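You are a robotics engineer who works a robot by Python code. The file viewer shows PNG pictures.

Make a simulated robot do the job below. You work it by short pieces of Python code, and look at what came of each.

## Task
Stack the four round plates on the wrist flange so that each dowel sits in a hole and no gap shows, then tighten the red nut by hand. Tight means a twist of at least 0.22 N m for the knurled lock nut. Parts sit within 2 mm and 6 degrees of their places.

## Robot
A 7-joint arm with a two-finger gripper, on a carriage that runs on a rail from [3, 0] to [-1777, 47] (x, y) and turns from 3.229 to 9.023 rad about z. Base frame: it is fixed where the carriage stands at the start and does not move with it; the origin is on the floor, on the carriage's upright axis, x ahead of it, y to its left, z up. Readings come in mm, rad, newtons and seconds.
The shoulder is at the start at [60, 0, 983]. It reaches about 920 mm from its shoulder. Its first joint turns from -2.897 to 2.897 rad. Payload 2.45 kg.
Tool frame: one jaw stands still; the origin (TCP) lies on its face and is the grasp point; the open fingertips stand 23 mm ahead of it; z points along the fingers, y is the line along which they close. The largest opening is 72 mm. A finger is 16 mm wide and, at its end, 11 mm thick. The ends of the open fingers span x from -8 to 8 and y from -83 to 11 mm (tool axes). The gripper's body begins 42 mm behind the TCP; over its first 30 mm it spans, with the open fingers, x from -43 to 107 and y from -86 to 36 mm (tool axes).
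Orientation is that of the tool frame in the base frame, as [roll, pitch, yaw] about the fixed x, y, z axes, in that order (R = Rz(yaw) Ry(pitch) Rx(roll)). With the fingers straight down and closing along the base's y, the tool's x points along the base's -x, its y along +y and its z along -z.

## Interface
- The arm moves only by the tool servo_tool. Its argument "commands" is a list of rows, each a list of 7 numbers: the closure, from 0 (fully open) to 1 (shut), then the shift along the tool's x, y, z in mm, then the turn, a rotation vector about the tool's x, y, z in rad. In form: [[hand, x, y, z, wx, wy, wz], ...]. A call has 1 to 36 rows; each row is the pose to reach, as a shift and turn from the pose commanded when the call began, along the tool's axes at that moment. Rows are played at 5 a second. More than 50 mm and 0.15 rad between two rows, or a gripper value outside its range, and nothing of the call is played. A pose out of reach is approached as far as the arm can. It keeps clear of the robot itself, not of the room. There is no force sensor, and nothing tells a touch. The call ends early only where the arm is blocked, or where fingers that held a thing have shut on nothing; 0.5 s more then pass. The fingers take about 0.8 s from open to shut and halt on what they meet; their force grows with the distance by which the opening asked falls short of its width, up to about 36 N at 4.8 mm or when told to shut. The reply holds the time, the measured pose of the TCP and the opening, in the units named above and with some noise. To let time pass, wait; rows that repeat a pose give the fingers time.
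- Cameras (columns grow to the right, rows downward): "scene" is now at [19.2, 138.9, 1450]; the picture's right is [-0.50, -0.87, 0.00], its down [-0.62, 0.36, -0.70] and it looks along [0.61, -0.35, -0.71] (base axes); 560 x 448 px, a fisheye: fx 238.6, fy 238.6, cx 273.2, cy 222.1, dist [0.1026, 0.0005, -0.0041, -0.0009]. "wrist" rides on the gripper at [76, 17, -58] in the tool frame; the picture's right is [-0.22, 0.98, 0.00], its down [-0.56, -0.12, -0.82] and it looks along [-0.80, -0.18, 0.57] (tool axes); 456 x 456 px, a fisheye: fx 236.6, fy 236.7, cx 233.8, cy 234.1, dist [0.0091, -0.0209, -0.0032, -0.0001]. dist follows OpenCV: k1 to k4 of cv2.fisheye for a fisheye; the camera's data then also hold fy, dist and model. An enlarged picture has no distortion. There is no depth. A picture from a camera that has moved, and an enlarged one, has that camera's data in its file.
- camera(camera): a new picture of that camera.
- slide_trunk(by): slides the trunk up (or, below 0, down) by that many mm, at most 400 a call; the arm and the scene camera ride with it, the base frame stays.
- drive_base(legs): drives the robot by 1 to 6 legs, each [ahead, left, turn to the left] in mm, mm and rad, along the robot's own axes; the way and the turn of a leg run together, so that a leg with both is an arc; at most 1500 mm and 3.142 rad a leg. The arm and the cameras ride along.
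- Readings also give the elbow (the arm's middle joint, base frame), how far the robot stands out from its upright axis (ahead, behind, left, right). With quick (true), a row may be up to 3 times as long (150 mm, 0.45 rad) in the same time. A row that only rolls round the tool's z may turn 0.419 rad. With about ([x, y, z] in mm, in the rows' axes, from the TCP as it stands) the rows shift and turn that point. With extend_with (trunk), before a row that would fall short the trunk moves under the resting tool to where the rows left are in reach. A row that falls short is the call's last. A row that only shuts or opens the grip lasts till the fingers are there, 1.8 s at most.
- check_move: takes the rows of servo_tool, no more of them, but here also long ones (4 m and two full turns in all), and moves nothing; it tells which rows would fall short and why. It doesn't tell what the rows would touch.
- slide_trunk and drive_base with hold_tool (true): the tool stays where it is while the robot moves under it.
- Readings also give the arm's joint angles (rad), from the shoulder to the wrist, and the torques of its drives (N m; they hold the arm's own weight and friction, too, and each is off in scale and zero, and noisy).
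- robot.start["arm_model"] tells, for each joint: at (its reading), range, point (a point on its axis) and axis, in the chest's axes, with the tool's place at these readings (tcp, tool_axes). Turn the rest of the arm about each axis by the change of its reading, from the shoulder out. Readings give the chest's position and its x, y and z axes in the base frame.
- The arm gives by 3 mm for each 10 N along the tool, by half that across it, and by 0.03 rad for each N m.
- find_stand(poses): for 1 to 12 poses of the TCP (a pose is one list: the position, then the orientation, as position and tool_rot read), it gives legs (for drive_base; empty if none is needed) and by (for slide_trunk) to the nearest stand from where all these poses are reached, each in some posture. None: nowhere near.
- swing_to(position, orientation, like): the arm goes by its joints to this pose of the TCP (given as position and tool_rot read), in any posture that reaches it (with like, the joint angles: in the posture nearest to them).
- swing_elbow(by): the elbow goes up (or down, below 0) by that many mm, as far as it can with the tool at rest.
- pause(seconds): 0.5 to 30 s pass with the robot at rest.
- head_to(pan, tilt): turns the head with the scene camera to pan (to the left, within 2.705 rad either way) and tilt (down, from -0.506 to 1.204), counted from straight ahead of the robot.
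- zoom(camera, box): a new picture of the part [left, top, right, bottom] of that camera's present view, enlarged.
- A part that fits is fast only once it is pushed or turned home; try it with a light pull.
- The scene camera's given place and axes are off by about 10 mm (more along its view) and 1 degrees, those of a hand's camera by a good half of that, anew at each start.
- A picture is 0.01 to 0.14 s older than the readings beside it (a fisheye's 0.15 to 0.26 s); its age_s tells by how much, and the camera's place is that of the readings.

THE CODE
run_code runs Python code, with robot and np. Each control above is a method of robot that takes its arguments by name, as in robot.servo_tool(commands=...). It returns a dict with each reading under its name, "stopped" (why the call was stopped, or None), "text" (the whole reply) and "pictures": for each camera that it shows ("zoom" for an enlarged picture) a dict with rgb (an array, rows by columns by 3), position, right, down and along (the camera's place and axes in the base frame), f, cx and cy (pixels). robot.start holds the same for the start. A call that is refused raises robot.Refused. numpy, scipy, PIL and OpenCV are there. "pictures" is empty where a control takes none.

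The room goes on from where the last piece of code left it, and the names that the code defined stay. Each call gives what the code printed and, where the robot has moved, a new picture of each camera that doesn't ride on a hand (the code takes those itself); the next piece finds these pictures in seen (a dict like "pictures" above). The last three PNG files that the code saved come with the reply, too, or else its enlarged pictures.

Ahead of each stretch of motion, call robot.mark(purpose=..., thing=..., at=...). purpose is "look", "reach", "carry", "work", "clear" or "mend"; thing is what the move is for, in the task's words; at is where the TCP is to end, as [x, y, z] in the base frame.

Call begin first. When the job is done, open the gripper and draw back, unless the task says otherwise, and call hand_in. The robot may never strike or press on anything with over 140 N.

Request:
begin()

```text
The code runs in /workdir/runs/start0.
clock: 0.0
position: [224.1, -376.4, 1168.3]
tool_rot: [-3.14, 0.001, -3.141]
width: 72.0
joint angles: [1.531, 0.127, 0.421, 1.672, -0.536, 1.616, -1.583]
joint torques: [0.54, -11.52, 0.53, -10.48, -0.02, -0.11, -0.21]
elbow: [77.7, -87.9, 1380.1]
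trunk travel left (down, up): [-466.0, 124.0]
robot x, y, heading: [-0.7, 4.8, -0.001]
stands out: [284.0, 1990.0, 218.0, 462.0]
chest position: [-0.6, -0.5, 983.4]
chest axes: [[1.0, 0.0, 0.0], [0.0, 1.0, 0.0], [0.0, 0.0, 1.0]]
head pan, tilt: [-0.524, 0.794]
at 0 s; pictures: scene
```

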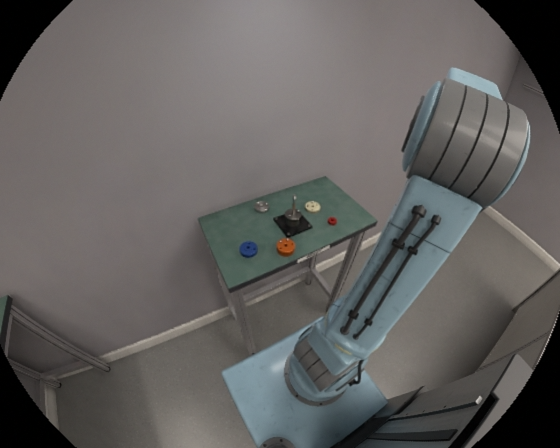

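```python
from PIL import Image
import json
print({k:v for k,v in robot.start.items() if k!='pictures'})
p=robot.start['pictures']['scene']
print({k:v for k,v in p.items() if k!='rgb'})
z=robot.zoom(camera='scene',box=[225,170,355,280])
Z0=z['pictures']['zoom']
print({k:v for k,v in Z0.items() if k!='rgb'},Z0['rgb'].shape)
Image.fromarray(Z0['rgb']).save('z0.png')
w=robot.camera(camera='wrist')
W0=w['pictures']['wrist']
print({k:v for k,v in W0.items() if k!='rgb'})
Image.fromarray(W0['rgb']).save('w0.png')
```

```text
{'stopped': None, 'text': 'clock: 0.0\nposition: [224.1, -376.4, 1168.3]\ntool_rot: [-3.14, 0.001, -3.141]\nwidth: 72.0\njoint angles: [1.531, 0.127, 0.421, 1.672, -0.536, 1.616, -1.583]\njoint torques: [0.54, -11.52, 0.53, -10.48, -0.02, -0.11, -0.21]\nelbow: [77.7, -87.9, 1380.1]\ntrunk travel left (down, up): [-466.0, 124.0]\nrobot x, y, heading: [-0.7, 4.8, -0.001]\nstands out: [284.0, 1990.0, 218.0, 462.0]\nchest position: [-0.6, -0.5, 983.4]\nchest axes: [[1.0, 0.0, 0.0], [0.0, 1.0, 0.0], [0.0, 0.0, 1.0]]\nhead pan, tilt: [-0.524, 0.794]', 'clock': 0.0, 'position': [224.1, -376.4, 1168.3], 'tool_rot': [-3.14, 0.001, -3.141], 'width': 72.0, 'joint angles': [1.531, 0.127, 0.421, 1.672, -0.536, 1.616, -1.583], 'joint torques': [0.54, -11.52, 0.53, -10.48, -0.02, -0.11, -0.21], 'elbow': [77.7, -87.9, 1380.1], 'trunk travel left (down, up)': [-466.0, 124.0], 'robot x, y, heading': [-0.7, 4.8, -0.001], 'stands out': [284.0, 1990.0, 218.0, 462.0], 'chest position': [-0.6, -0.5, 983.4], 'chest axes': [[1.0, 0.0, 0.0], [0.0, 1.0, 0.0], [0.0, 0.0, 1.0]], 'head pan, tilt': [-0.524, 0.794], 'arm_model': {'at': [1.53118, 0.12776, 0.4208, 1.67168, -0.53529, 1.61652, -1.58371], 'range': [[-2.86234, 2.86234], [-1.46608, 2.05949], [-2.56563, 2.56563], [0.03491, 2.56563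], [-2.86234, 2.86234], [-2.86234, 2.86234], [-3.00197, 3.00197]], 'point': [[60.0, 0.0, -168.4], [60.0, 0.0, 0.0], [60.6, -15.5, 120.8], [79.0, -85.7, 398.1], [126.7, -184.3, 413.1], [224.0, -376.3, 365.6], [224.0, -376.3, 295.6]], 'axis': [[0.0, 0.0, -1.0], [0.9992, 0.0396, 0.0], [0.005, -0.1274, 0.9918], [0.896, 0.441, 0.0521], [0.4412, -0.8711, -0.2156], [0.8661, -0.0118, -0.4997], [0.0005, -0.0002, -1.0]], 'slides': [False, False, False, False, False, False, False], 'tcp': [224.1, -376.3, 184.0], 'tool_axes': [[-1.0, 0.0006, -0.0005], [0.0006, 1.0, -0.0002], [0.0005, -0.0002, -1.0]]}}
{'position': array([  19.2,  138.9, 1450. ]), 'right': array([-0.4999, -0.8661,  0.    ]), 'down': array([-0.6179,  0.3567, -0.7007]), 'along': array([ 0.6069, -0.3503, -0.7135]), 'f': 238.6, 'cx': 273.2, 'cy': 222.1, 'fy': 238.6, 'dist': array([ 0.1026,  0.0005, -0.0041, -0.0009]), 'model': 'fisheye', 'age_s': 0.201}
{'position': array([  19.2,  138.9, 1450. ]), 'right': array([-0.4999, -0.8661,  0.    ]), 'down': array([-0.6179,  0.3567, -0.7007]), 'along': array([ 0.6069, -0.3503, -0.7135]), 'f': 992.7, 'cx': 204.9, 'cy': 267.1, 'age_s': 0.201} (560, 560, 3)
{'position': array([ 147.3, -359.4, 1224.5]), 'right': array([0.2185, 0.9758, 0.001 ]), 'down': array([ 0.5596, -0.1261,  0.8191]), 'along': array([ 0.7994, -0.1784, -0.5737]), 'f': 236.6, 'cx': 233.8, 'cy': 234.1, 'fy': 236.7, 'dist': array([ 0.0091, -0.0209, -0.0032, -0.0001]), 'model': 'fisheye', 'age_s': 0.194}
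at 0 s; pictures: z0.png, w0.png
```

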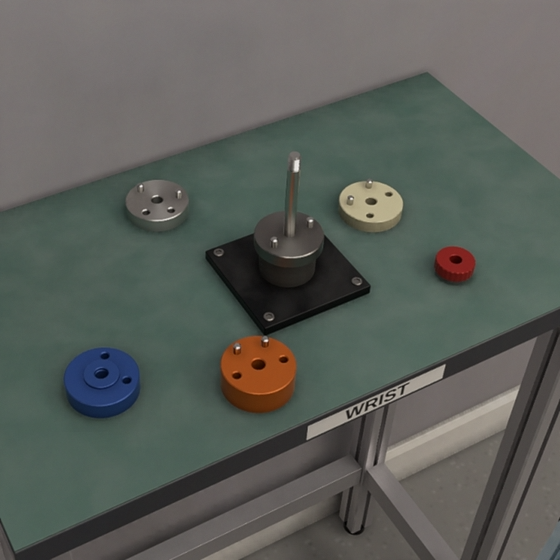

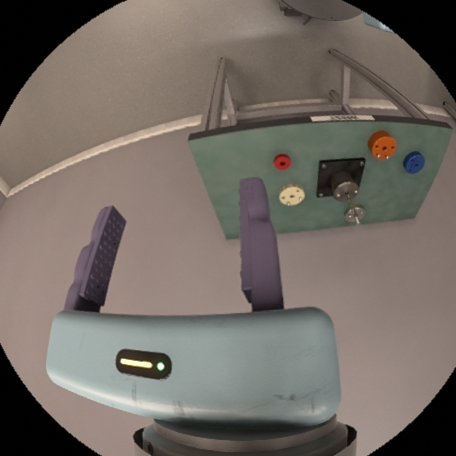

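```python
import cv2
def zoom(cam,cx,cy,h):
    z=robot.zoom(camera=cam,box=[cx-h,cy-h,cx+h,cy+h])
    return z['pictures']['zoom']
def info(p): return {k:v for k,v in p.items() if k!='rgb'}
S={}
for n,(x,y,h) in dict(steel=(262,207,14),cream=(312,207,14),flange=(293,214,24),blue=(249,249,14),orange=(286,247,14),nut=(332,221,14)).items():
    try:
        S[n]=zoom('scene',x,y,h); print(n,info(S[n]),S[n]['rgb'].shape)
    except Exception as e: print(n,e)
def sheet(ims,name,cols=3):
    ims=[i['rgb'] if isinstance(i,dict) else i for i in ims]
    h=max(i.shape[0] for i in ims);w=max(i.shape[1] for i in ims)
    rows=(len(ims)+cols-1)//cols
    o=np.zeros((rows*h,cols*w,3),np.uint8)
    for k,i in enumerate(ims): o[(k//cols)*h:(k//cols)*h+i.shape[0],(k%cols)*w:(k%cols)*w+i.shape[1]]=i
    Image.fromarray(o).save(name)
sheet(list(S.values()),'s.png')
Wz={}
for n,(x,y,h) in dict(steel=(355,215,20),cream=(292,195,20),flange=(343,188,35),blue=(414,162,20),orange=(383,146,20),nut=(283,162,20)).items():
    try:
        Wz[n]=zoom('wrist',x,y,h); print(n,info(Wz[n]),Wz[n]['rgb'].shape)
    except Exception as e: print(n,e)
sheet(list(Wz.values()),'w.png')
```

```text
steel {'position': array([  19.2,  138.9, 1450. ]), 'right': array([-0.4999, -0.8661,  0.    ]), 'down': array([-0.6179,  0.3567, -0.7007]), 'along': array([ 0.6069, -0.3503, -0.7135]), 'f': 2089.1, 'cx': 378.5, 'cy': 412.4, 'age_s': 0.201} (560, 560, 3)
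cream {'position': array([  19.2,  138.9, 1450. ]), 'right': array([-0.4999, -0.8661,  0.    ]), 'down': array([-0.6179,  0.3567, -0.7007]), 'along': array([ 0.6069, -0.3503, -0.7135]), 'f': 2089.1, 'cx': -63.9, 'cy': 413.9, 'age_s': 0.201} (560, 560, 3)
flange {'position': array([  19.2,  138.9, 1450. ]), 'right': array([-0.4999, -0.8661,  0.    ]), 'down': array([-0.6179,  0.3567, -0.7007]), 'along': array([ 0.6069, -0.3503, -0.7135]), 'f': 2089.1, 'cx': 104.1, 'cy': 351.7, 'age_s': 0.201} (560, 560, 3)
blue {'position': array([  19.2,  138.9, 1450. ]), 'right': array([-0.4999, -0.8661,  0.    ]), 'down': array([-0.6179,  0.3567, -0.7007]), 'along': array([ 0.6069, -0.3503, -0.7135]), 'f': 2089.1, 'cx': 494.1, 'cy': 41.9, 'age_s': 0.201} (560, 560, 3)
orange {'position': array([  19.2,  138.9, 1450. ]), 'right': array([-0.4999, -0.8661,  0.    ]), 'down': array([-0.6179,  0.3567, -0.7007]), 'along': array([ 0.6069, -0.3503, -0.7135]), 'f': 2089.1, 'cx': 166.8, 'cy': 60.4, 'age_s': 0.201} (560, 560, 3)
nut {'position': array([  19.2,  138.9, 1450. ]), 'right': array([-0.4999, -0.8661,  0.    ]), 'down': array([-0.6179,  0.3567, -0.7007]), 'along': array([ 0.6069, -0.3503, -0.7135]), 'f': 2089.1, 'cx': -244.2, 'cy': 290.1, 'age_s': 0.201} (560, 560, 3)
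steel {'position': array([ 147.3, -359.4, 1224.5]), 'right': array([0.2185, 0.9758, 0.001 ]), 'down': array([ 0.5596, -0.1261,  0.8191]), 'along': array([ 0.7994, -0.1784, -0.5737]), 'f': 1701.1, 'cx': -744.1, 'cy': 385.5, 'age_s': 0.194} (456, 456, 3)
cream {'position': array([ 147.3, -359.4, 1224.5]), 'right': array([0.2185, 0.9758, 0.001 ]), 'down': array([ 0.5596, -0.1261,  0.8191]), 'along': array([ 0.7994, -0.1784, -0.5737]), 'f': 1701.1, 'cx': -209.2, 'cy': 522.3, 'age_s': 0.194} (456, 456, 3)
flange {'position': array([ 147.3, -359.4, 1224.5]), 'right': array([0.2185, 0.9758, 0.001 ]), 'down': array([ 0.5596, -0.1261,  0.8191]), 'along': array([ 0.7994, -0.1784, -0.5737]), 'f': 1112.5, 'cx': -361.1, 'cy': 484.4, 'age_s': 0.194} (456, 456, 3)
blue {'position': array([ 147.3, -359.4, 1224.5]), 'right': array([0.2185, 0.9758, 0.001 ]), 'down': array([ 0.5596, -0.1261,  0.8191]), 'along': array([ 0.7994, -0.1784, -0.5737]), 'f': 1071.5, 'cx': -881.1, 'cy': 678.4, 'age_s': 0.194} (456, 456, 3)
orange {'position': array([ 147.3, -359.4, 1224.5]), 'right': array([0.2185, 0.9758, 0.001 ]), 'down': array([ 0.5596, -0.1261,  0.8191]), 'along': array([ 0.7994, -0.1784, -0.5737]), 'f': 1347.4, 'cx': -846.0, 'cy': 866.3, 'age_s': 0.194} (456, 456, 3)
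nut {'position': array([ 147.3, -359.4, 1224.5]), 'right': array([0.2185, 0.9758, 0.001 ]), 'down': array([ 0.5596, -0.1261,  0.8191]), 'along': array([ 0.7994, -0.1784, -0.5737]), 'f': 1701.1, 'cx': -149.8, 'cy': 778.8, 'age_s': 0.194} (456, 456, 3)
at 0 s; pictures: s.png, w.png
```

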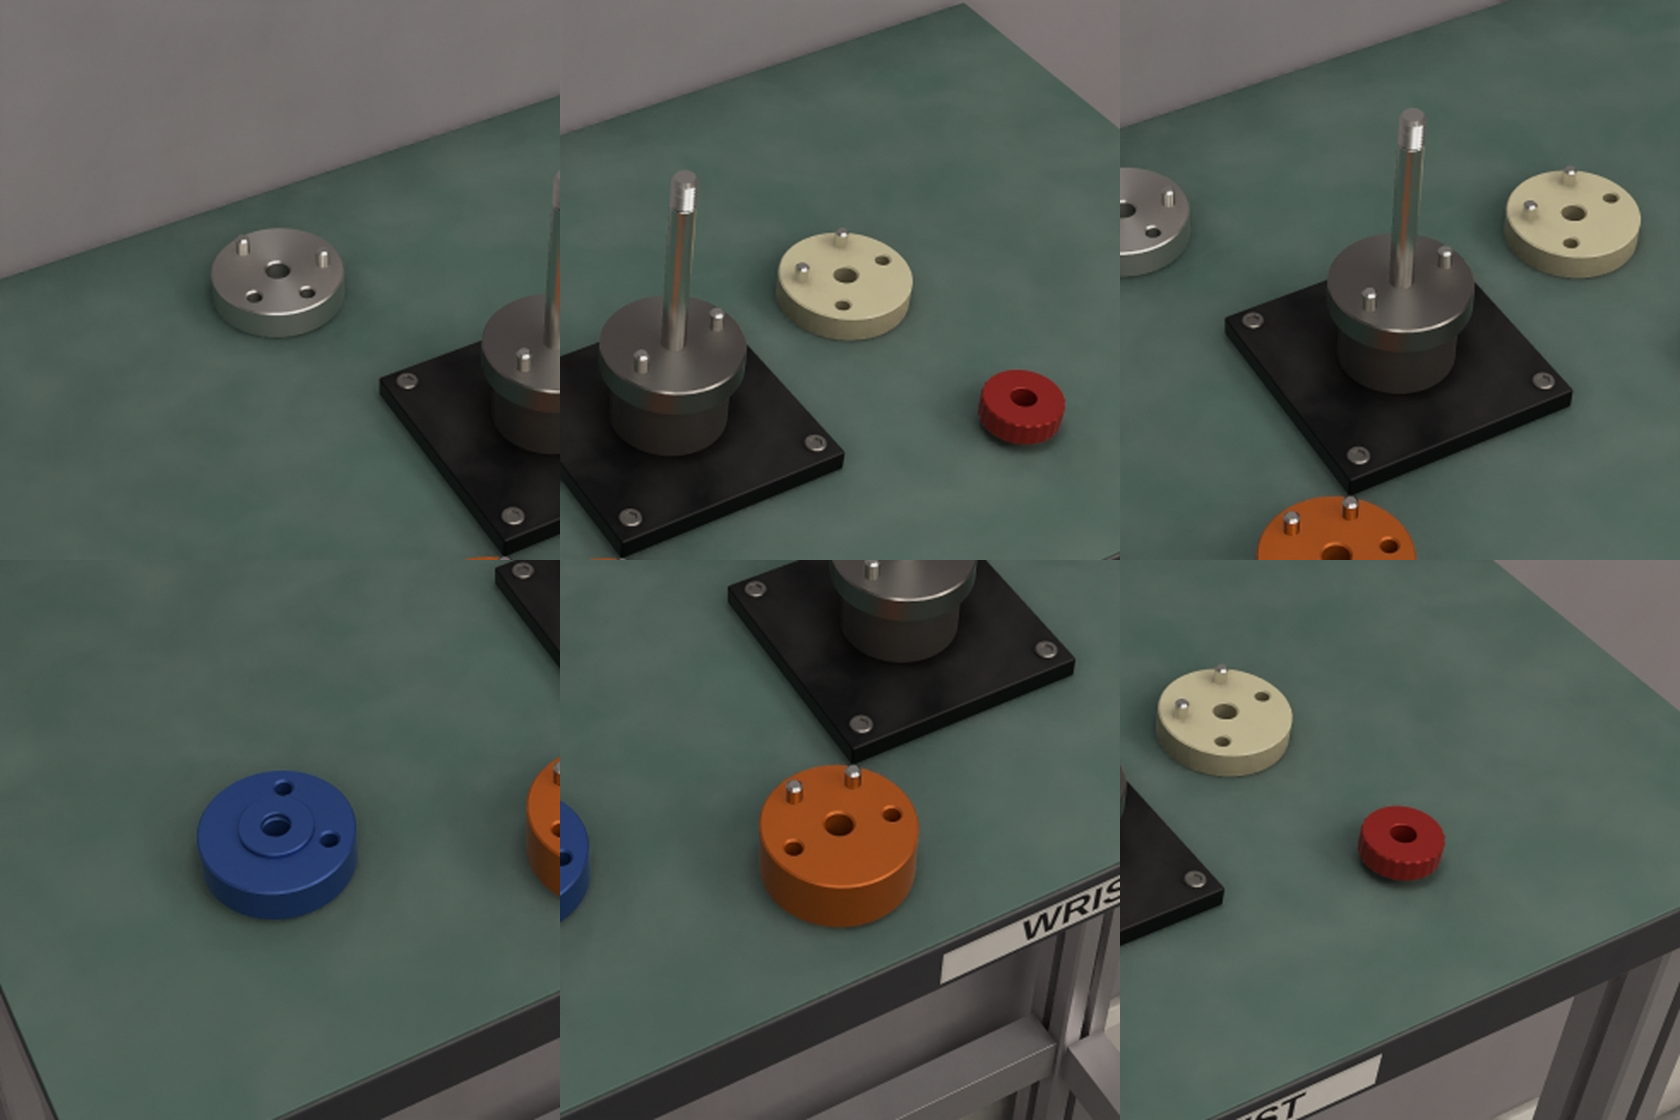

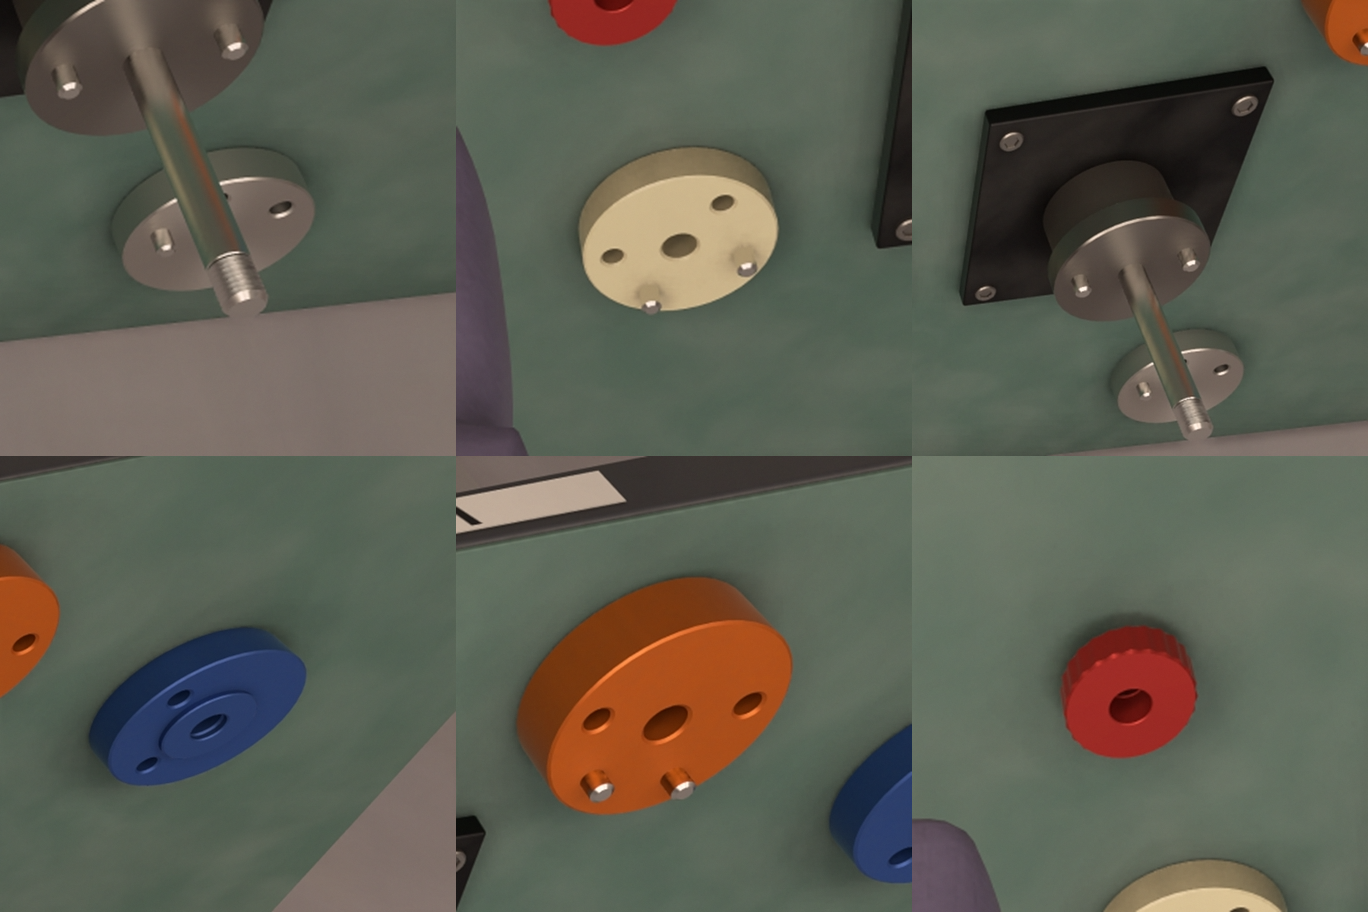

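```python
from scipy.spatial.transform import Rotation as Rot
from scipy.optimize import least_squares
def camR(p): 
    R=np.array([p['right'],p['down'],p['along']],float).T
    u,s,vt=np.linalg.svd(R); return u@vt
def ray_c(p,u,v):
    x=(u-p['cx'])/p['f']; y=(v-p['cy'])/p.get('fy',p['f'])
    if p.get('model')=='fisheye':
        td=np.hypot(x,y); k=p['dist']; t=td
        for _ in range(20): t=t-(t*(1+k[0]*t**2+k[1]*t**4+k[2]*t**6+k[3]*t**8)-td)/(1+3*k[0]*t**2+5*k[1]*t**4+7*k[2]*t**6+9*k[3]*t**8)
        d=np.array([np.sin(t)*x/max(td,1e-9),np.sin(t)*y/max(td,1e-9),np.cos(t)])
    else: d=np.array([x,y,1.])
    return d/np.linalg.norm(d)
def ray(p,u,v): return np.array(p['position'],float),camR(p)@ray_c(p,u,v)
def tri(rs):
    A=np.zeros((3,3));b=np.zeros(3)
    for o,d in rs:
        M=np.eye(3)-np.outer(d,d);A+=M;b+=M@o
    X=np.linalg.solve(A,b)
    return X,[np.linalg.norm(np.cross(X-o,d)) for o,d in rs]
def onz(p,u,v,z):
    o,d=ray(p,u,v); return o+d*(z-o[2])/d[2]
pts={'steel_h1':('steel',(254,297),(281,208)),'steel_d2':('steel',(323,253),(165,246)),
'cream_c':('cream',(845,275),(679,245)),'cream_h1':('cream',(882,260),(612,256)),'cream_h2':('cream',(843,305),(722,202)),'cream_d1':('cream',(842,232),(651,307)),'cream_d2':('cream',(802,266),(747,269)),
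'post':('flange',(1412,116),(1197,428)),'fl_d1':('flange',(1369,292),(1191,264)),'fl_d2':('flange',(1445,251),(1082,289)),'sc1':('flange',(1358,455),(1245,105)),'sc2':('flange',(1543,380),(1011,141)),
'blue_c':('blue',(276,824),(209,726)),'blue_h1':('blue',(283,788),(147,765)),'blue_h2':('blue',(329,839),(179,698)),
'or_c':('orange',(839,824),(665,722)),'or_h1':('orange',(794,848),(748,704)),'or_h2':('orange',(892,814),(597,719)),'or_d1':('orange',(794,787),(682,789)),'or_d2':('orange',(853,771),(601,791)),
'nut':('nut',(1403,833),(1130,706))}
for k,(n,a,b) in pts.items():
    X,e=tri([ray(S[n],a[0]%560,a[1]%560),ray(Wz[n],b[0]%456,b[1]%456)])
    print(k,X.round(1),np.round(e,1))
```

```text
steel_h1 [ 600.8 -136.4  874.2] [6.6 6.6]
steel_d2 [ 604.  -170.9  880.5] [6.5 6.5]
cream_c [ 515.7 -314.1  874. ] [7. 7.]
cream_h1 [ 515.4 -333.1  874.5] [7.2 7.2]
cream_h2 [ 501.3 -302.2  873.9] [6.9 6.9]
cream_d1 [ 531.5 -323.5  882. ] [7.1 7.1]
cream_d2 [ 522.5 -296.3  881.4] [6.7 6.7]
post [ 487.8 -207.5  985.8] [4.7 4.7]
fl_d1 [ 481.7 -188.9  914.9] [5.7 5.7]
fl_d2 [ 486.6 -226.4  914.6] [5.9 5.9]
sc1 [ 448.3 -164.3  870.7] [6.2 6.2]
sc2 [ 445.3 -247.   871.2] [6.6 6.6]
blue_c [457.1 -23.8 877.4] [5.4 5.4]
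blue_h1 [473.3 -34.2 874.5] [5.9 5.9]
blue_h2 [444.5 -37.9 874.2] [5.5 5.5]
or_c [ 404.1 -126.4  881.4] [5.7 5.7]
or_h1 [ 402.9 -107.1  881.6] [5.8 5.8]
or_h2 [ 398.6 -144.8  881.7] [5.9 5.9]
or_d1 [ 421.6 -118.5  888.3] [5.8 5.8]
or_d2 [ 417.2 -140.3  888.6] [5.7 5.7]
nut [ 421.3 -328.8  876.3] [6.9 6.9]
at 0 s; pictures: none, as the robot has not moved
```

```python
def proj_c(p,Xc):
    Xc=np.atleast_2d(Xc)
    if p.get('model')=='fisheye':
        r=np.hypot(Xc[:,0],Xc[:,1]);t=np.arctan2(r,Xc[:,2]);k=p['dist']
        td=t*(1+k[0]*t**2+k[1]*t**4+k[2]*t**6+k[3]*t**8);s=td/np.maximum(r,1e-9)
        return np.c_[p['f']*s*Xc[:,0]+p['cx'],p['fy']*s*Xc[:,1]+p['cy']]
    return np.c_[p['f']*Xc[:,0]/Xc[:,2]+p['cx'],p['f']*Xc[:,1]/Xc[:,2]+p['cy']]
def proj(p,X): return proj_c(p,(np.atleast_2d(X)-p['position'])@camR(p))
def RT(r): return Rot.from_euler('xyz',r['tool_rot']).as_matrix(),np.array(r['position'],float)
for i in range(4):
    w=robot.camera(camera='wrist'); p=w['pictures']['wrist']
    print({k:v for k,v in w.items() if k not in('pictures',)},p['position'],p['right'],p['along'])
R,t=RT(robot.start)
print('cam in tool',R.T@(p['position']-t),R.T@camR(p))
F1=zoom('wrist',260,245,75);F2=zoom('wrist',97,260,62)
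print(info(F1),info(F2))
sheet([F1,F2],'f.png',2)
T=zoom('wrist',320,180,140);print(info(T))
Image.fromarray(T['rgb']).resize((912,912),Image.BICUBIC).save('t.png')
for (u,v) in [(199,217),(326,177),(378,221),(229,289)]:
    print(onz(robot.start['pictures']['scene'],u,v,862).round(0))
for (u,v) in [(189,139),(226,239),(415,219),(452,127)]:
    print(onz(W0,u,v,862).round(0))
```

```text
{'stopped': None, 'text': 'taken', 'taken': ''} [ 147.3 -359.4 1224.5] [0.2185 0.9758 0.001 ] [ 0.7994 -0.1784 -0.5737]
{'stopped': None, 'text': 'taken', 'taken': ''} [ 147.3 -359.4 1224.5] [0.2185 0.9758 0.001 ] [ 0.7994 -0.1784 -0.5737]
{'stopped': None, 'text': 'taken', 'taken': ''} [ 147.3 -359.4 1224.5] [0.2185 0.9758 0.001 ] [ 0.7994 -0.1784 -0.5737]
{'stopped': None, 'text': 'taken', 'taken': ''} [ 147.3 -359.4 1224.5] [0.2185 0.9758 0.001 ] [ 0.7994 -0.1784 -0.5737]
cam in tool [ 76.73367302  16.95586184 -56.30383801] [[-0.21906983 -0.56037618 -0.79874085]
 [ 0.97570642 -0.12776451 -0.17796968]
 [-0.00232077 -0.81832436  0.57475199]]
{'position': array([ 147.3, -359.4, 1224.5]), 'right': array([0.2185, 0.9758, 0.001 ]), 'down': array([ 0.5596, -0.1261,  0.8191]), 'along': array([ 0.7994, -0.1784, -0.5737]), 'f': 649.1, 'cx': 143.5, 'cy': 192.3, 'age_s': 0.194} {'position': array([ 147.3, -359.4, 1224.5]), 'right': array([0.2185, 0.9758, 0.001 ]), 'down': array([ 0.5596, -0.1261,  0.8191]), 'along': array([ 0.7994, -0.1784, -0.5737]), 'f': 511.0, 'cx': 623.6, 'cy': 142.9, 'age_s': 0.194}
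Traceback (most recent call last):
  File "code4", line 19, in <module>
    T=zoom('wrist',320,180,140);print(info(T))
  File "code2", line 4, in zoom
    z=robot.zoom(camera=cam,box=[cx-h,cy-h,cx+h,cy+h])
Refused: 460 is not a number from 0 to 456
at 0 s; pictures: f.png
```

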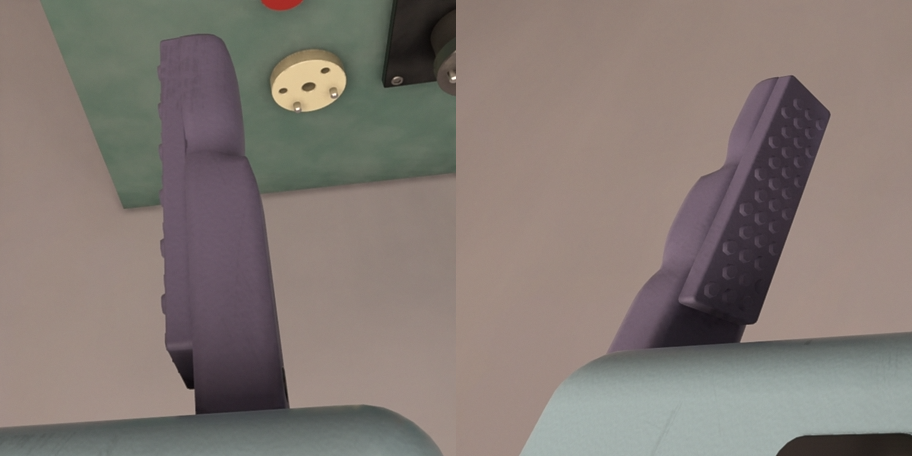

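```python
R0,t0=RT(robot.start)
def ontool(p,u,v,axis,val,R,t):
    o,d=ray(p,u,v);o=R.T@(o-t);d=R.T@d
    return o+d*(val-o[axis])/d[axis]
for (u,v) in [(792,76),(830,113),(695,309),(756,321)]: print(ontool(F2,u-456,v,1,-72,R0,t0).round(1))
for (u,v) in [(161,40),(166,346)]: print(ontool(F1,u,v,0,8,R0,t0).round(1))
print(ontool(F1,188,387,0,-8,R0,t0).round(1))
for (u,v) in [(199,217),(326,177),(378,221),(229,289)]:
    print(onz(robot.start['pictures']['scene'],u,v,862).round(0))
for (u,v) in [(189,139),(226,239),(415,219),(452,127)]:
    print(onz(W0,u,v,862).round(0))
Wz['fl2']=zoom('wrist',347,198,28);print(info(Wz['fl2']))
def up(p,s=2,box=None):
    im=p['rgb'] if isinstance(p,dict) else p
    if box: im=im[box[1]:box[3],box[0]:box[2]]
    return cv2.resize(im,None,fx=s,fy=s,interpolation=cv2.INTER_CUBIC)
sheet([up(Wz['fl2']),up(S['flange'],3,(140,90,444,394))],'a.png',2)
```

```text
[  1.3 -72.   29.2]
[-13.9 -72.   29.4]
[  0.6 -72.  -27.3]
[-13.8 -72.  -25.5]
[ 8.   4.5 22. ]
[  8.    4.2 -28.4]
[ -8.    4.1 -27.9]
[676.  69. 862.]
[ 643. -486.  862.]
[ 334. -482.  862.]
[356.  86. 862.]
[ 349. -485.  862.]
[ 671. -498.  862.]
[695.  81. 862.]
[363.  76. 862.]
{'position': array([ 147.3, -359.4, 1224.5]), 'right': array([0.2185, 0.9758, 0.001 ]), 'down': array([ 0.5596, -0.1261,  0.8191]), 'along': array([ 0.7994, -0.1784, -0.5737]), 'f': 1407.8, 'cx': -530.1, 'cy': 476.6, 'age_s': 0.194}
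at 0 s; pictures: a.png
```

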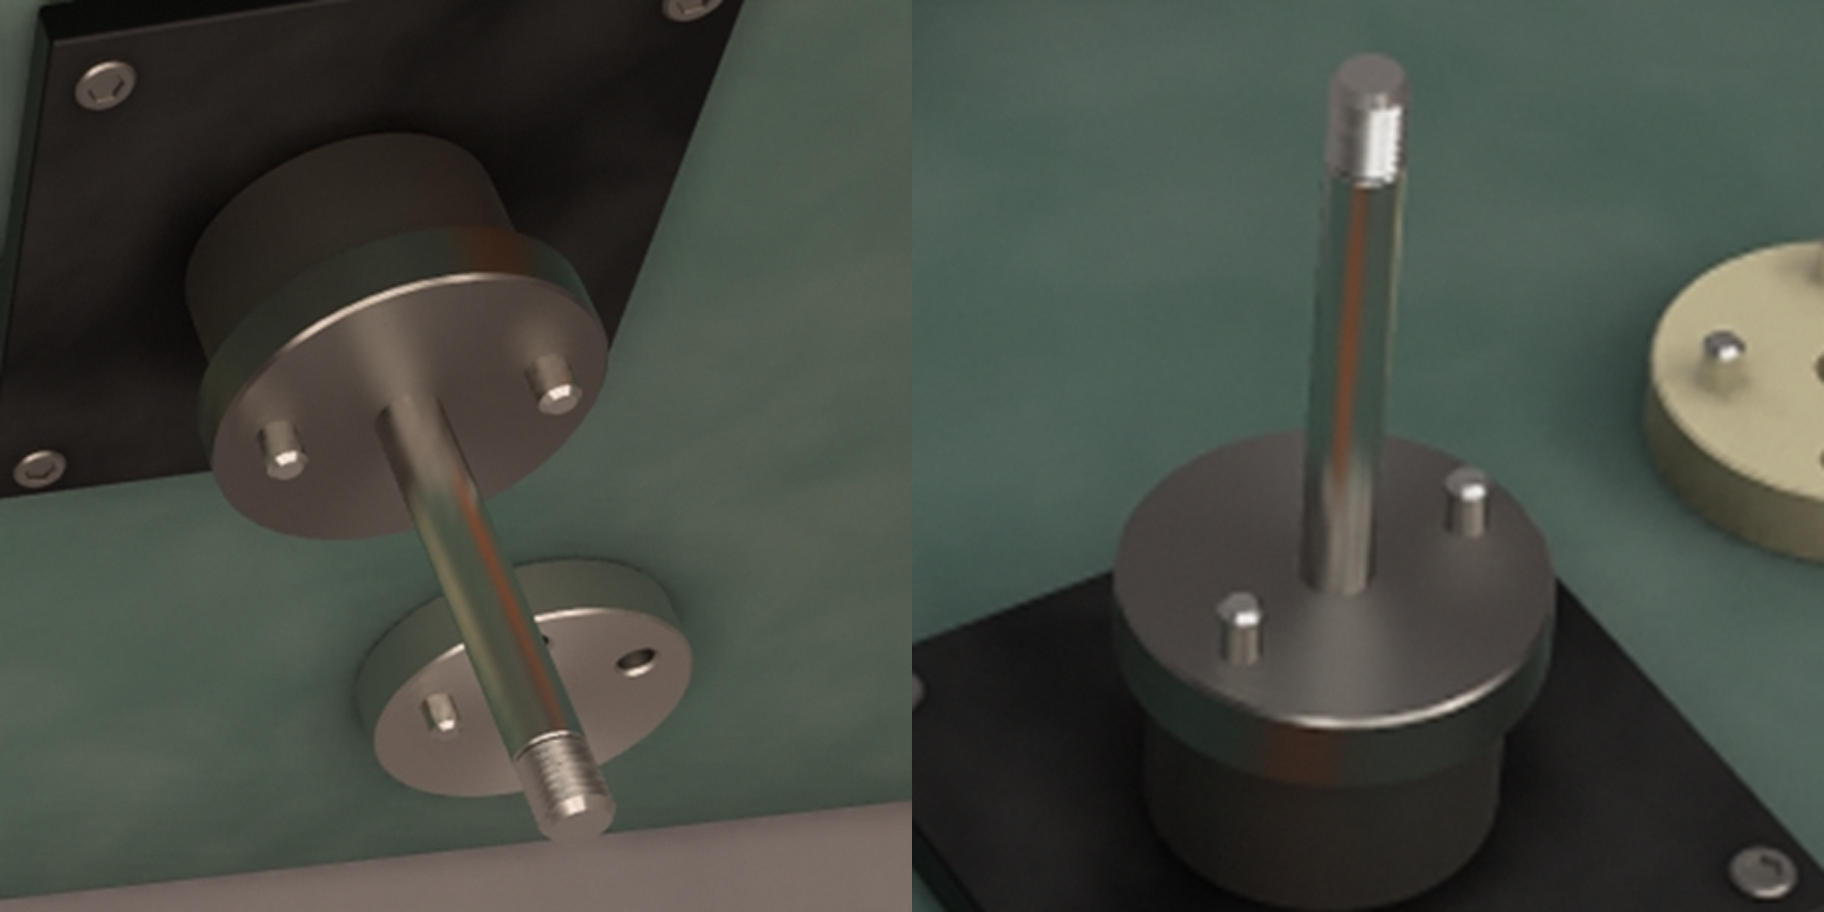

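```python
from scipy.ndimage import map_coordinates, gaussian_filter
# nominal mount
Rm0=R0.T@camR(W0); tm0=R0.T@(W0['position']-t0)
def rv(v): return Rot.from_rotvec(v).as_matrix()
def corr(p,d):
    q=dict(p);R=camR(p);q['position']=p['position']+R@d[:3];R=R@rv(d[3:])
    q['right'],q['down'],q['along']=R.T;return q
fing=[(F2,(792-456,76),(1,-72,0)),(F2,(830-456,113),(-1,-72,0)),(F2,(695-456,309),(1,-72,1)),(F2,(756-456,321),(-1,-72,1)),(F1,(161,40),(1,0,0)),(F1,(166,346),(1,0,1)),(F1,(188,387),(-1,0,1))]
keys=list(pts)
X0=np.array([tri([ray(S[n],a[0]%560,a[1]%560),ray(Wz[n],b[0]%456,b[1]%456)])[0] for n,a,b in pts.values()])
def res(x):
    dw,ds=x[:6],x[6:12];hw,zb,nub=x[12:15];X=x[15:].reshape(-1,3);r=[]
    for (n,a,b),P in zip(pts.values(),X):
        r+=list(proj(corr(S[n],ds),P)[0]-np.mod(a,560));r+=list(proj(corr(Wz[n],dw),P)[0]-np.mod(b,456))
    for p,uv,(sx,y,bz) in fing:
        P=t0+R0@np.array([sx*hw,y+(nub if y==0 else -nub),zb if bz else 23]);r+=list((proj(corr(p,dw),P)[0]-uv)/2.5)
    r+=list(dw[:3]/4)+list(dw[3:]/.008)+list(ds[:3]/8)+list(ds[3:]/.014)+[(hw-7.5)/1,(nub-.3)/.4]
    return np.array(r)
s=least_squares(res,np.r_[np.zeros(12),7.5,-28,0,X0.ravel()])
np.set_printoptions(suppress=True,linewidth=150,precision=3)
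print(s.cost,s.x[:15]);dw,ds=s.x[:6],s.x[6:12]
print('cam in tool',tm0+Rm0@dw[:3])
for k,P in zip(keys,s.x[15:].reshape(-1,3)):print(k,P.round(1))
print(s.fun[-28:-14])
```

```text
10.132503808155223 [ -3.609   2.089  -3.754   0.004  -0.004   0.006  -0.113   3.709   1.053   0.02   -0.006   0.004   7.137 -30.718   0.215]
cam in tool [ 79.352  13.836 -60.162]
steel_h1 [ 612.3 -137.8  874.8]
steel_d2 [ 616.2 -172.8  880.6]
cream_c [ 527.6 -318.4  871.8]
cream_h1 [ 527.8 -337.9  871.7]
cream_h2 [ 512.4 -306.   872. ]
cream_d1 [ 544.3 -328.2  879.5]
cream_d2 [ 534.2 -300.1  879.5]
post [ 497.  -209.1  986.8]
fl_d1 [ 490.5 -190.3  915.6]
fl_d2 [ 496.1 -228.5  914.7]
sc1 [ 456.  -165.3  871.8]
sc2 [ 453.9 -249.1  870.9]
blue_c [463.7 -23.9 880.4]
blue_h1 [480.5 -34.4 877.1]
blue_h2 [451. -38. 877.]
or_c [ 410.4 -126.8  883.3]
or_h1 [ 409.1 -107.4  883.8]
or_h2 [ 405.  -145.3  883.4]
or_d1 [ 428.3 -119.   890.2]
or_d2 [ 423.9 -140.8  890.3]
nut [ 430.4 -332.4  874.4]
[ 0.29   0.311 -0.11   0.165  0.138 -2.529 -0.567  1.694 -0.809 -0.156  0.624  0.683  0.045 -0.107]
at 0 s; pictures: none, as the robot has not moved
```

```python
def rect(p,C,half=36,sc=8,R=np.eye(3),grid=True):
    n=int(2*half*sc);g=(np.arange(n)-n/2)/sc
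    xx,yy=np.meshgrid(g,-g)
    P=np.array(C)+np.c_[xx.ravel(),yy.ravel(),0*xx.ravel()]@R.T
    uv=proj(p,P).reshape(n,n,2).astype(np.float32)
    im=cv2.remap(p['rgb'],uv[...,0],uv[...,1],cv2.INTER_CUBIC)
    if grid:
        for k in range(-int(half//5)*5,int(half)+1,5):
            a=int(n/2+k*sc);L=10 if k%10==0 else 5
            cv2.line(im,(a,0),(a,L),(255,255,0),1);cv2.line(im,(0,a),(L,a),(255,255,0),1)
    return im
Sc={k:corr(v,ds) for k,v in S.items()};Wc={k:corr(v,dw) for k,v in Wz.items()}
C0=dict(orange=[410.4,-126.8,883.5],steel=onz(Sc['steel'],278,270,874),cream=[527.6,-318.4,871.8],blue=[463.7,-23.9,877],flange=[497,-209.7,908],nut=[430.4,-332.4,874.4])
print(C0['steel'])
sheet([rect(Sc[k],C0[k]) for k in C0],'a.png')
sheet([rect(Wc[k],C0[k]) for k in C0],'b.png')
```

```text
[ 623.191 -154.805  874.   ]
at 0 s; pictures: a.png, b.png
```

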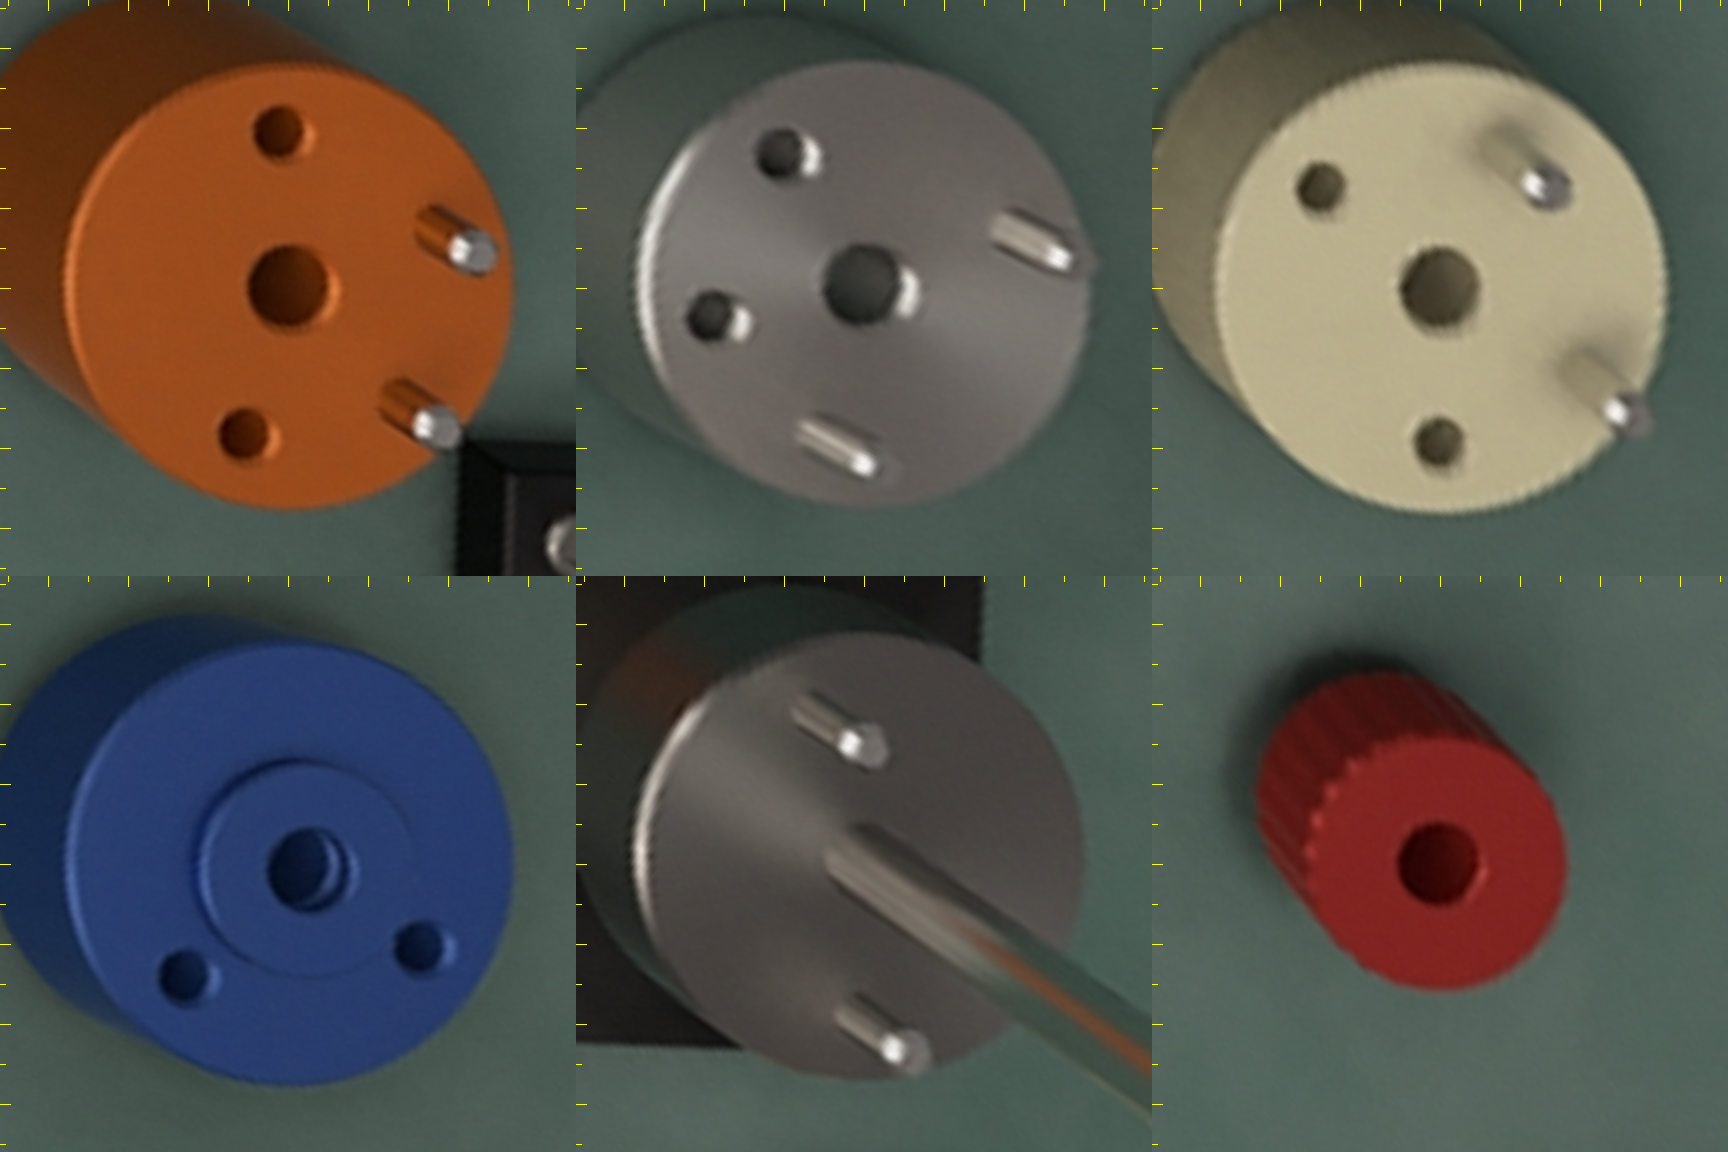

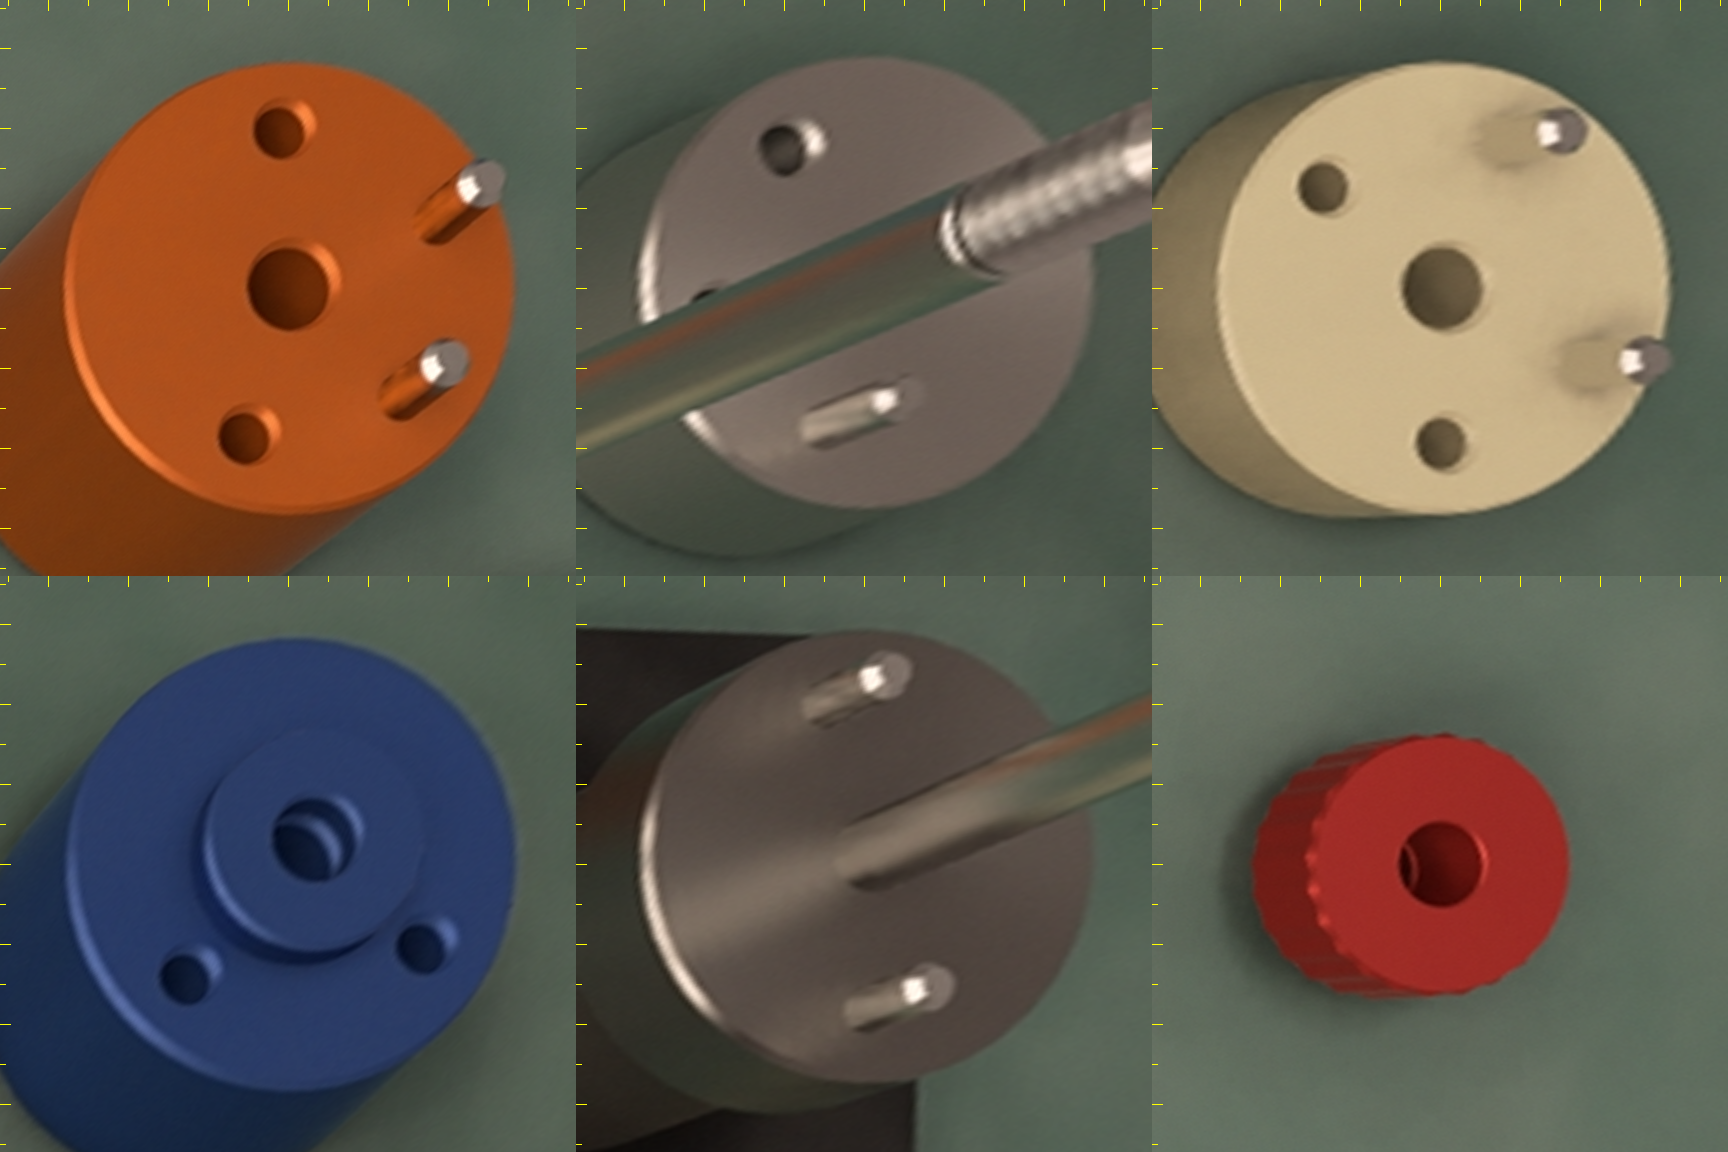

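```python
B=corr(zoom('scene',185,320,45),ds)
B2=corr(zoom('wrist',150,125,45),dw)
def draw(p,polys,s=1,col=(255,255,0),im=None):
    if im is None: im=np.ascontiguousarray(up(p,s))
    for P in polys:
        uv=(proj(p,P)+.5)*s-.5
        cv2.polylines(im,[np.round(uv*16).astype(np.int32)],False,col,1,cv2.LINE_AA,4)
    return im
L=[np.array([[x,y,0] for y in np.linspace(-1200,900,40)]) for x in (650,700,750)]
sheet([draw(B,[l[20:] for l in L]),draw(B2,[l[:20] for l in L])],'a.png',2)
for (u,v) in [(199,217),(326,177),(378,221),(229,289)]:
    print(onz(corr(robot.start['pictures']['scene'],ds),u,v,862).round(0))
for (u,v) in [(189,139),(226,239),(415,219),(452,127)]:
    print(onz(corr(W0,dw),u,v,862).round(0))
def Rtool(psi,th=0):
    psi,th=np.radians([psi,th]);c,s=np.cos(psi),np.sin(psi)
    R=np.array([[c,s,0],[s,-c,0],[0,0,-1.]]).T
    return R@rv([0,th,0])
print(Rtool(60,35).T@[0,0,1])
cmd=[R0.copy(),t0.copy()]
def row(h,R,t):
    return [float(h)]+list(map(float,cmd[0].T@(t-cmd[1])))+list(map(float,Rot.from_matrix(cmd[0].T@R).as_rotvec()))
def pose(C,psi,th,g): 
    R=Rtool(psi,th);return R,np.array(C,float)-R@np.array(g,float)
g=[-3,-28,10]
seq=[pose([410,-127,980],60,35,g),pose([410,-127,883],60,35,g),pose([410,-127,1020],60,35,g),pose([497,-209,1020],75,35,g),pose([497,-209,928],75,35,g),pose([497,-209,1020],75,35,g),pose([623,-155,1000],180,0,g),pose([623,-155,874],180,0,g),pose([623,-155,1020],180,0,g),pose([497,-209,1020],26,0,g),pose([497,-209,940],26,0,g)]
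print(robot.check_move(commands=[row(0,*q) for q in seq])['text'])
```

```text
[699.  68. 862.]
[ 668. -500.  862.]
[ 349. -489.  862.]
[369.  85. 862.]
[ 345. -489.  862.]
[ 668. -504.  862.]
[700.  80. 862.]
[365.  78. 862.]
[ 0.574  0.    -0.819]
every row is in reach
at 0 s; pictures: scene, a.png
```

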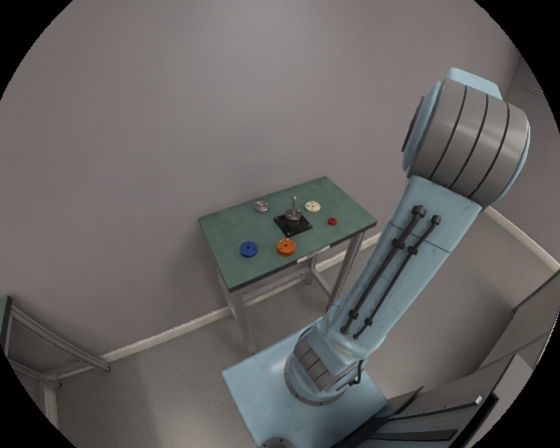

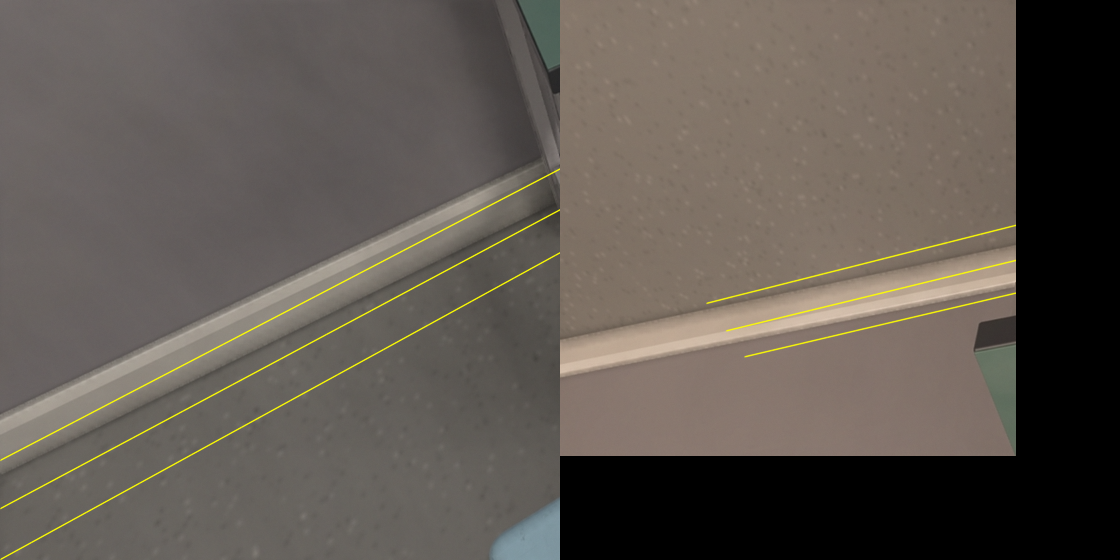

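```python
from scipy.spatial.transform import Slerp
from scipy.interpolate import PchipInterpolator
hand=[0.0];last=[robot.start];LOG=[]
def play(poses,**kw):
    rows=[row(*q) for q in poses]
    r=robot.servo_tool(commands=rows,**kw)
    cmd[0],cmd[1]=poses[-1][1].copy(),poses[-1][2].copy();hand[0]=poses[-1][0];last[0]=r
    R,t=RT(r);LOG.append((cmd[0].copy(),cmd[1].copy(),{k:v for k,v in r.items() if k!='pictures'}))
    print(len(rows),'rows; stopped',r['stopped'],'t',r['clock'],'pos',r['position'],'err',(t-cmd[1]).round(2),Rot.from_matrix(R@cmd[0].T).as_rotvec().round(4),'w',r['width'])
    print('  q',r['joint angles'],'tau',r['joint torques'],'chest',r['chest position'])
    if r['stopped']:print(r['text'])
    return r
def plan(way,g=(0,0,0),h=None,step=38,astep=.13,nmin=2):
    # way: list of (R,t); smooth path of the tool point g through them, eased at both ends
    g=np.array(g,float);W=[(cmd[0],cmd[1])]+list(way)
    P=np.array([t+R@g for R,t in W]);Q=Rot.from_matrix([R for R,t in W])
    d=[max(np.linalg.norm(P[i+1]-P[i])/step,(Q[i+1]*Q[i].inv()).magnitude()/astep,1e-3) for i in range(len(W)-1)]
    s=np.r_[0,np.cumsum(d)];fp=PchipInterpolator(s,P);fq=Slerp(s,Q)
    h0=hand[0];h=h0 if h is None else h
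    n=max(nmin,int(np.ceil(s[-1])))
    while True:
        v=np.minimum(1,np.minimum(np.arange(1,n+1),np.arange(n,0,-1))/3.);u=np.minimum(np.cumsum(v)/v.sum(),1)
        out=[]
        for a in u:
            R=fq(a*s[-1]).as_matrix();out.append((h0+(h-h0)*min(1,a*1.5),R,fp(a*s[-1])-R@g))
        pr=[(0,cmd[0],cmd[1])]+out
        if all(np.linalg.norm(a[2]-b[2])<=step*1.1 and Rot.from_matrix(a[1].T@b[1]).magnitude()<=astep*1.1 for a,b in zip(pr,out)):return out
        n+=1
gO=np.array([-2,-31,10.])
tg=pose([410.4,-126.8,883+105],60,35,gO)
robot.mark(purpose='reach',thing='orange plate',at=pose([410.4,-126.8,883],60,35,gO)[1].round(0).tolist())
r=play(plan([tg],gO))
print(r['pictures'].keys())
W1=robot.camera(camera='wrist')['pictures']['wrist']
R,t=RT(r);print('cam in tool',R.T@(W1['position']-t),Rot.from_matrix(Rm0.T@R.T@camR(W1)).as_rotvec())
Image.fromarray(up(W1)).save('a.png')
G=zoom('scene',300,215,75);Image.fromarray(G['rgb']).save('b.png')
```

```text
18 rows; stopped None t 4.0 pos [435.1, -146.6, 996.5] err [-0.1  -0.75 -0.84] [ 0.004 -0.003 -0.003] w 72.0
  q [0.937, 0.316, 0.367, 2.112, 0.384, 1.045, 0.763] tau [0.96, -13.76, 1.76, -8.24, 0.68, 0.66, -0.11] chest [-0.6, -0.5, 983.6]
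dict_keys([])
cam in tool [ 76.378  16.98  -57.048] [-0.002 -0.    -0.005]
at 4 s; pictures: scene, a.png, b.png
```

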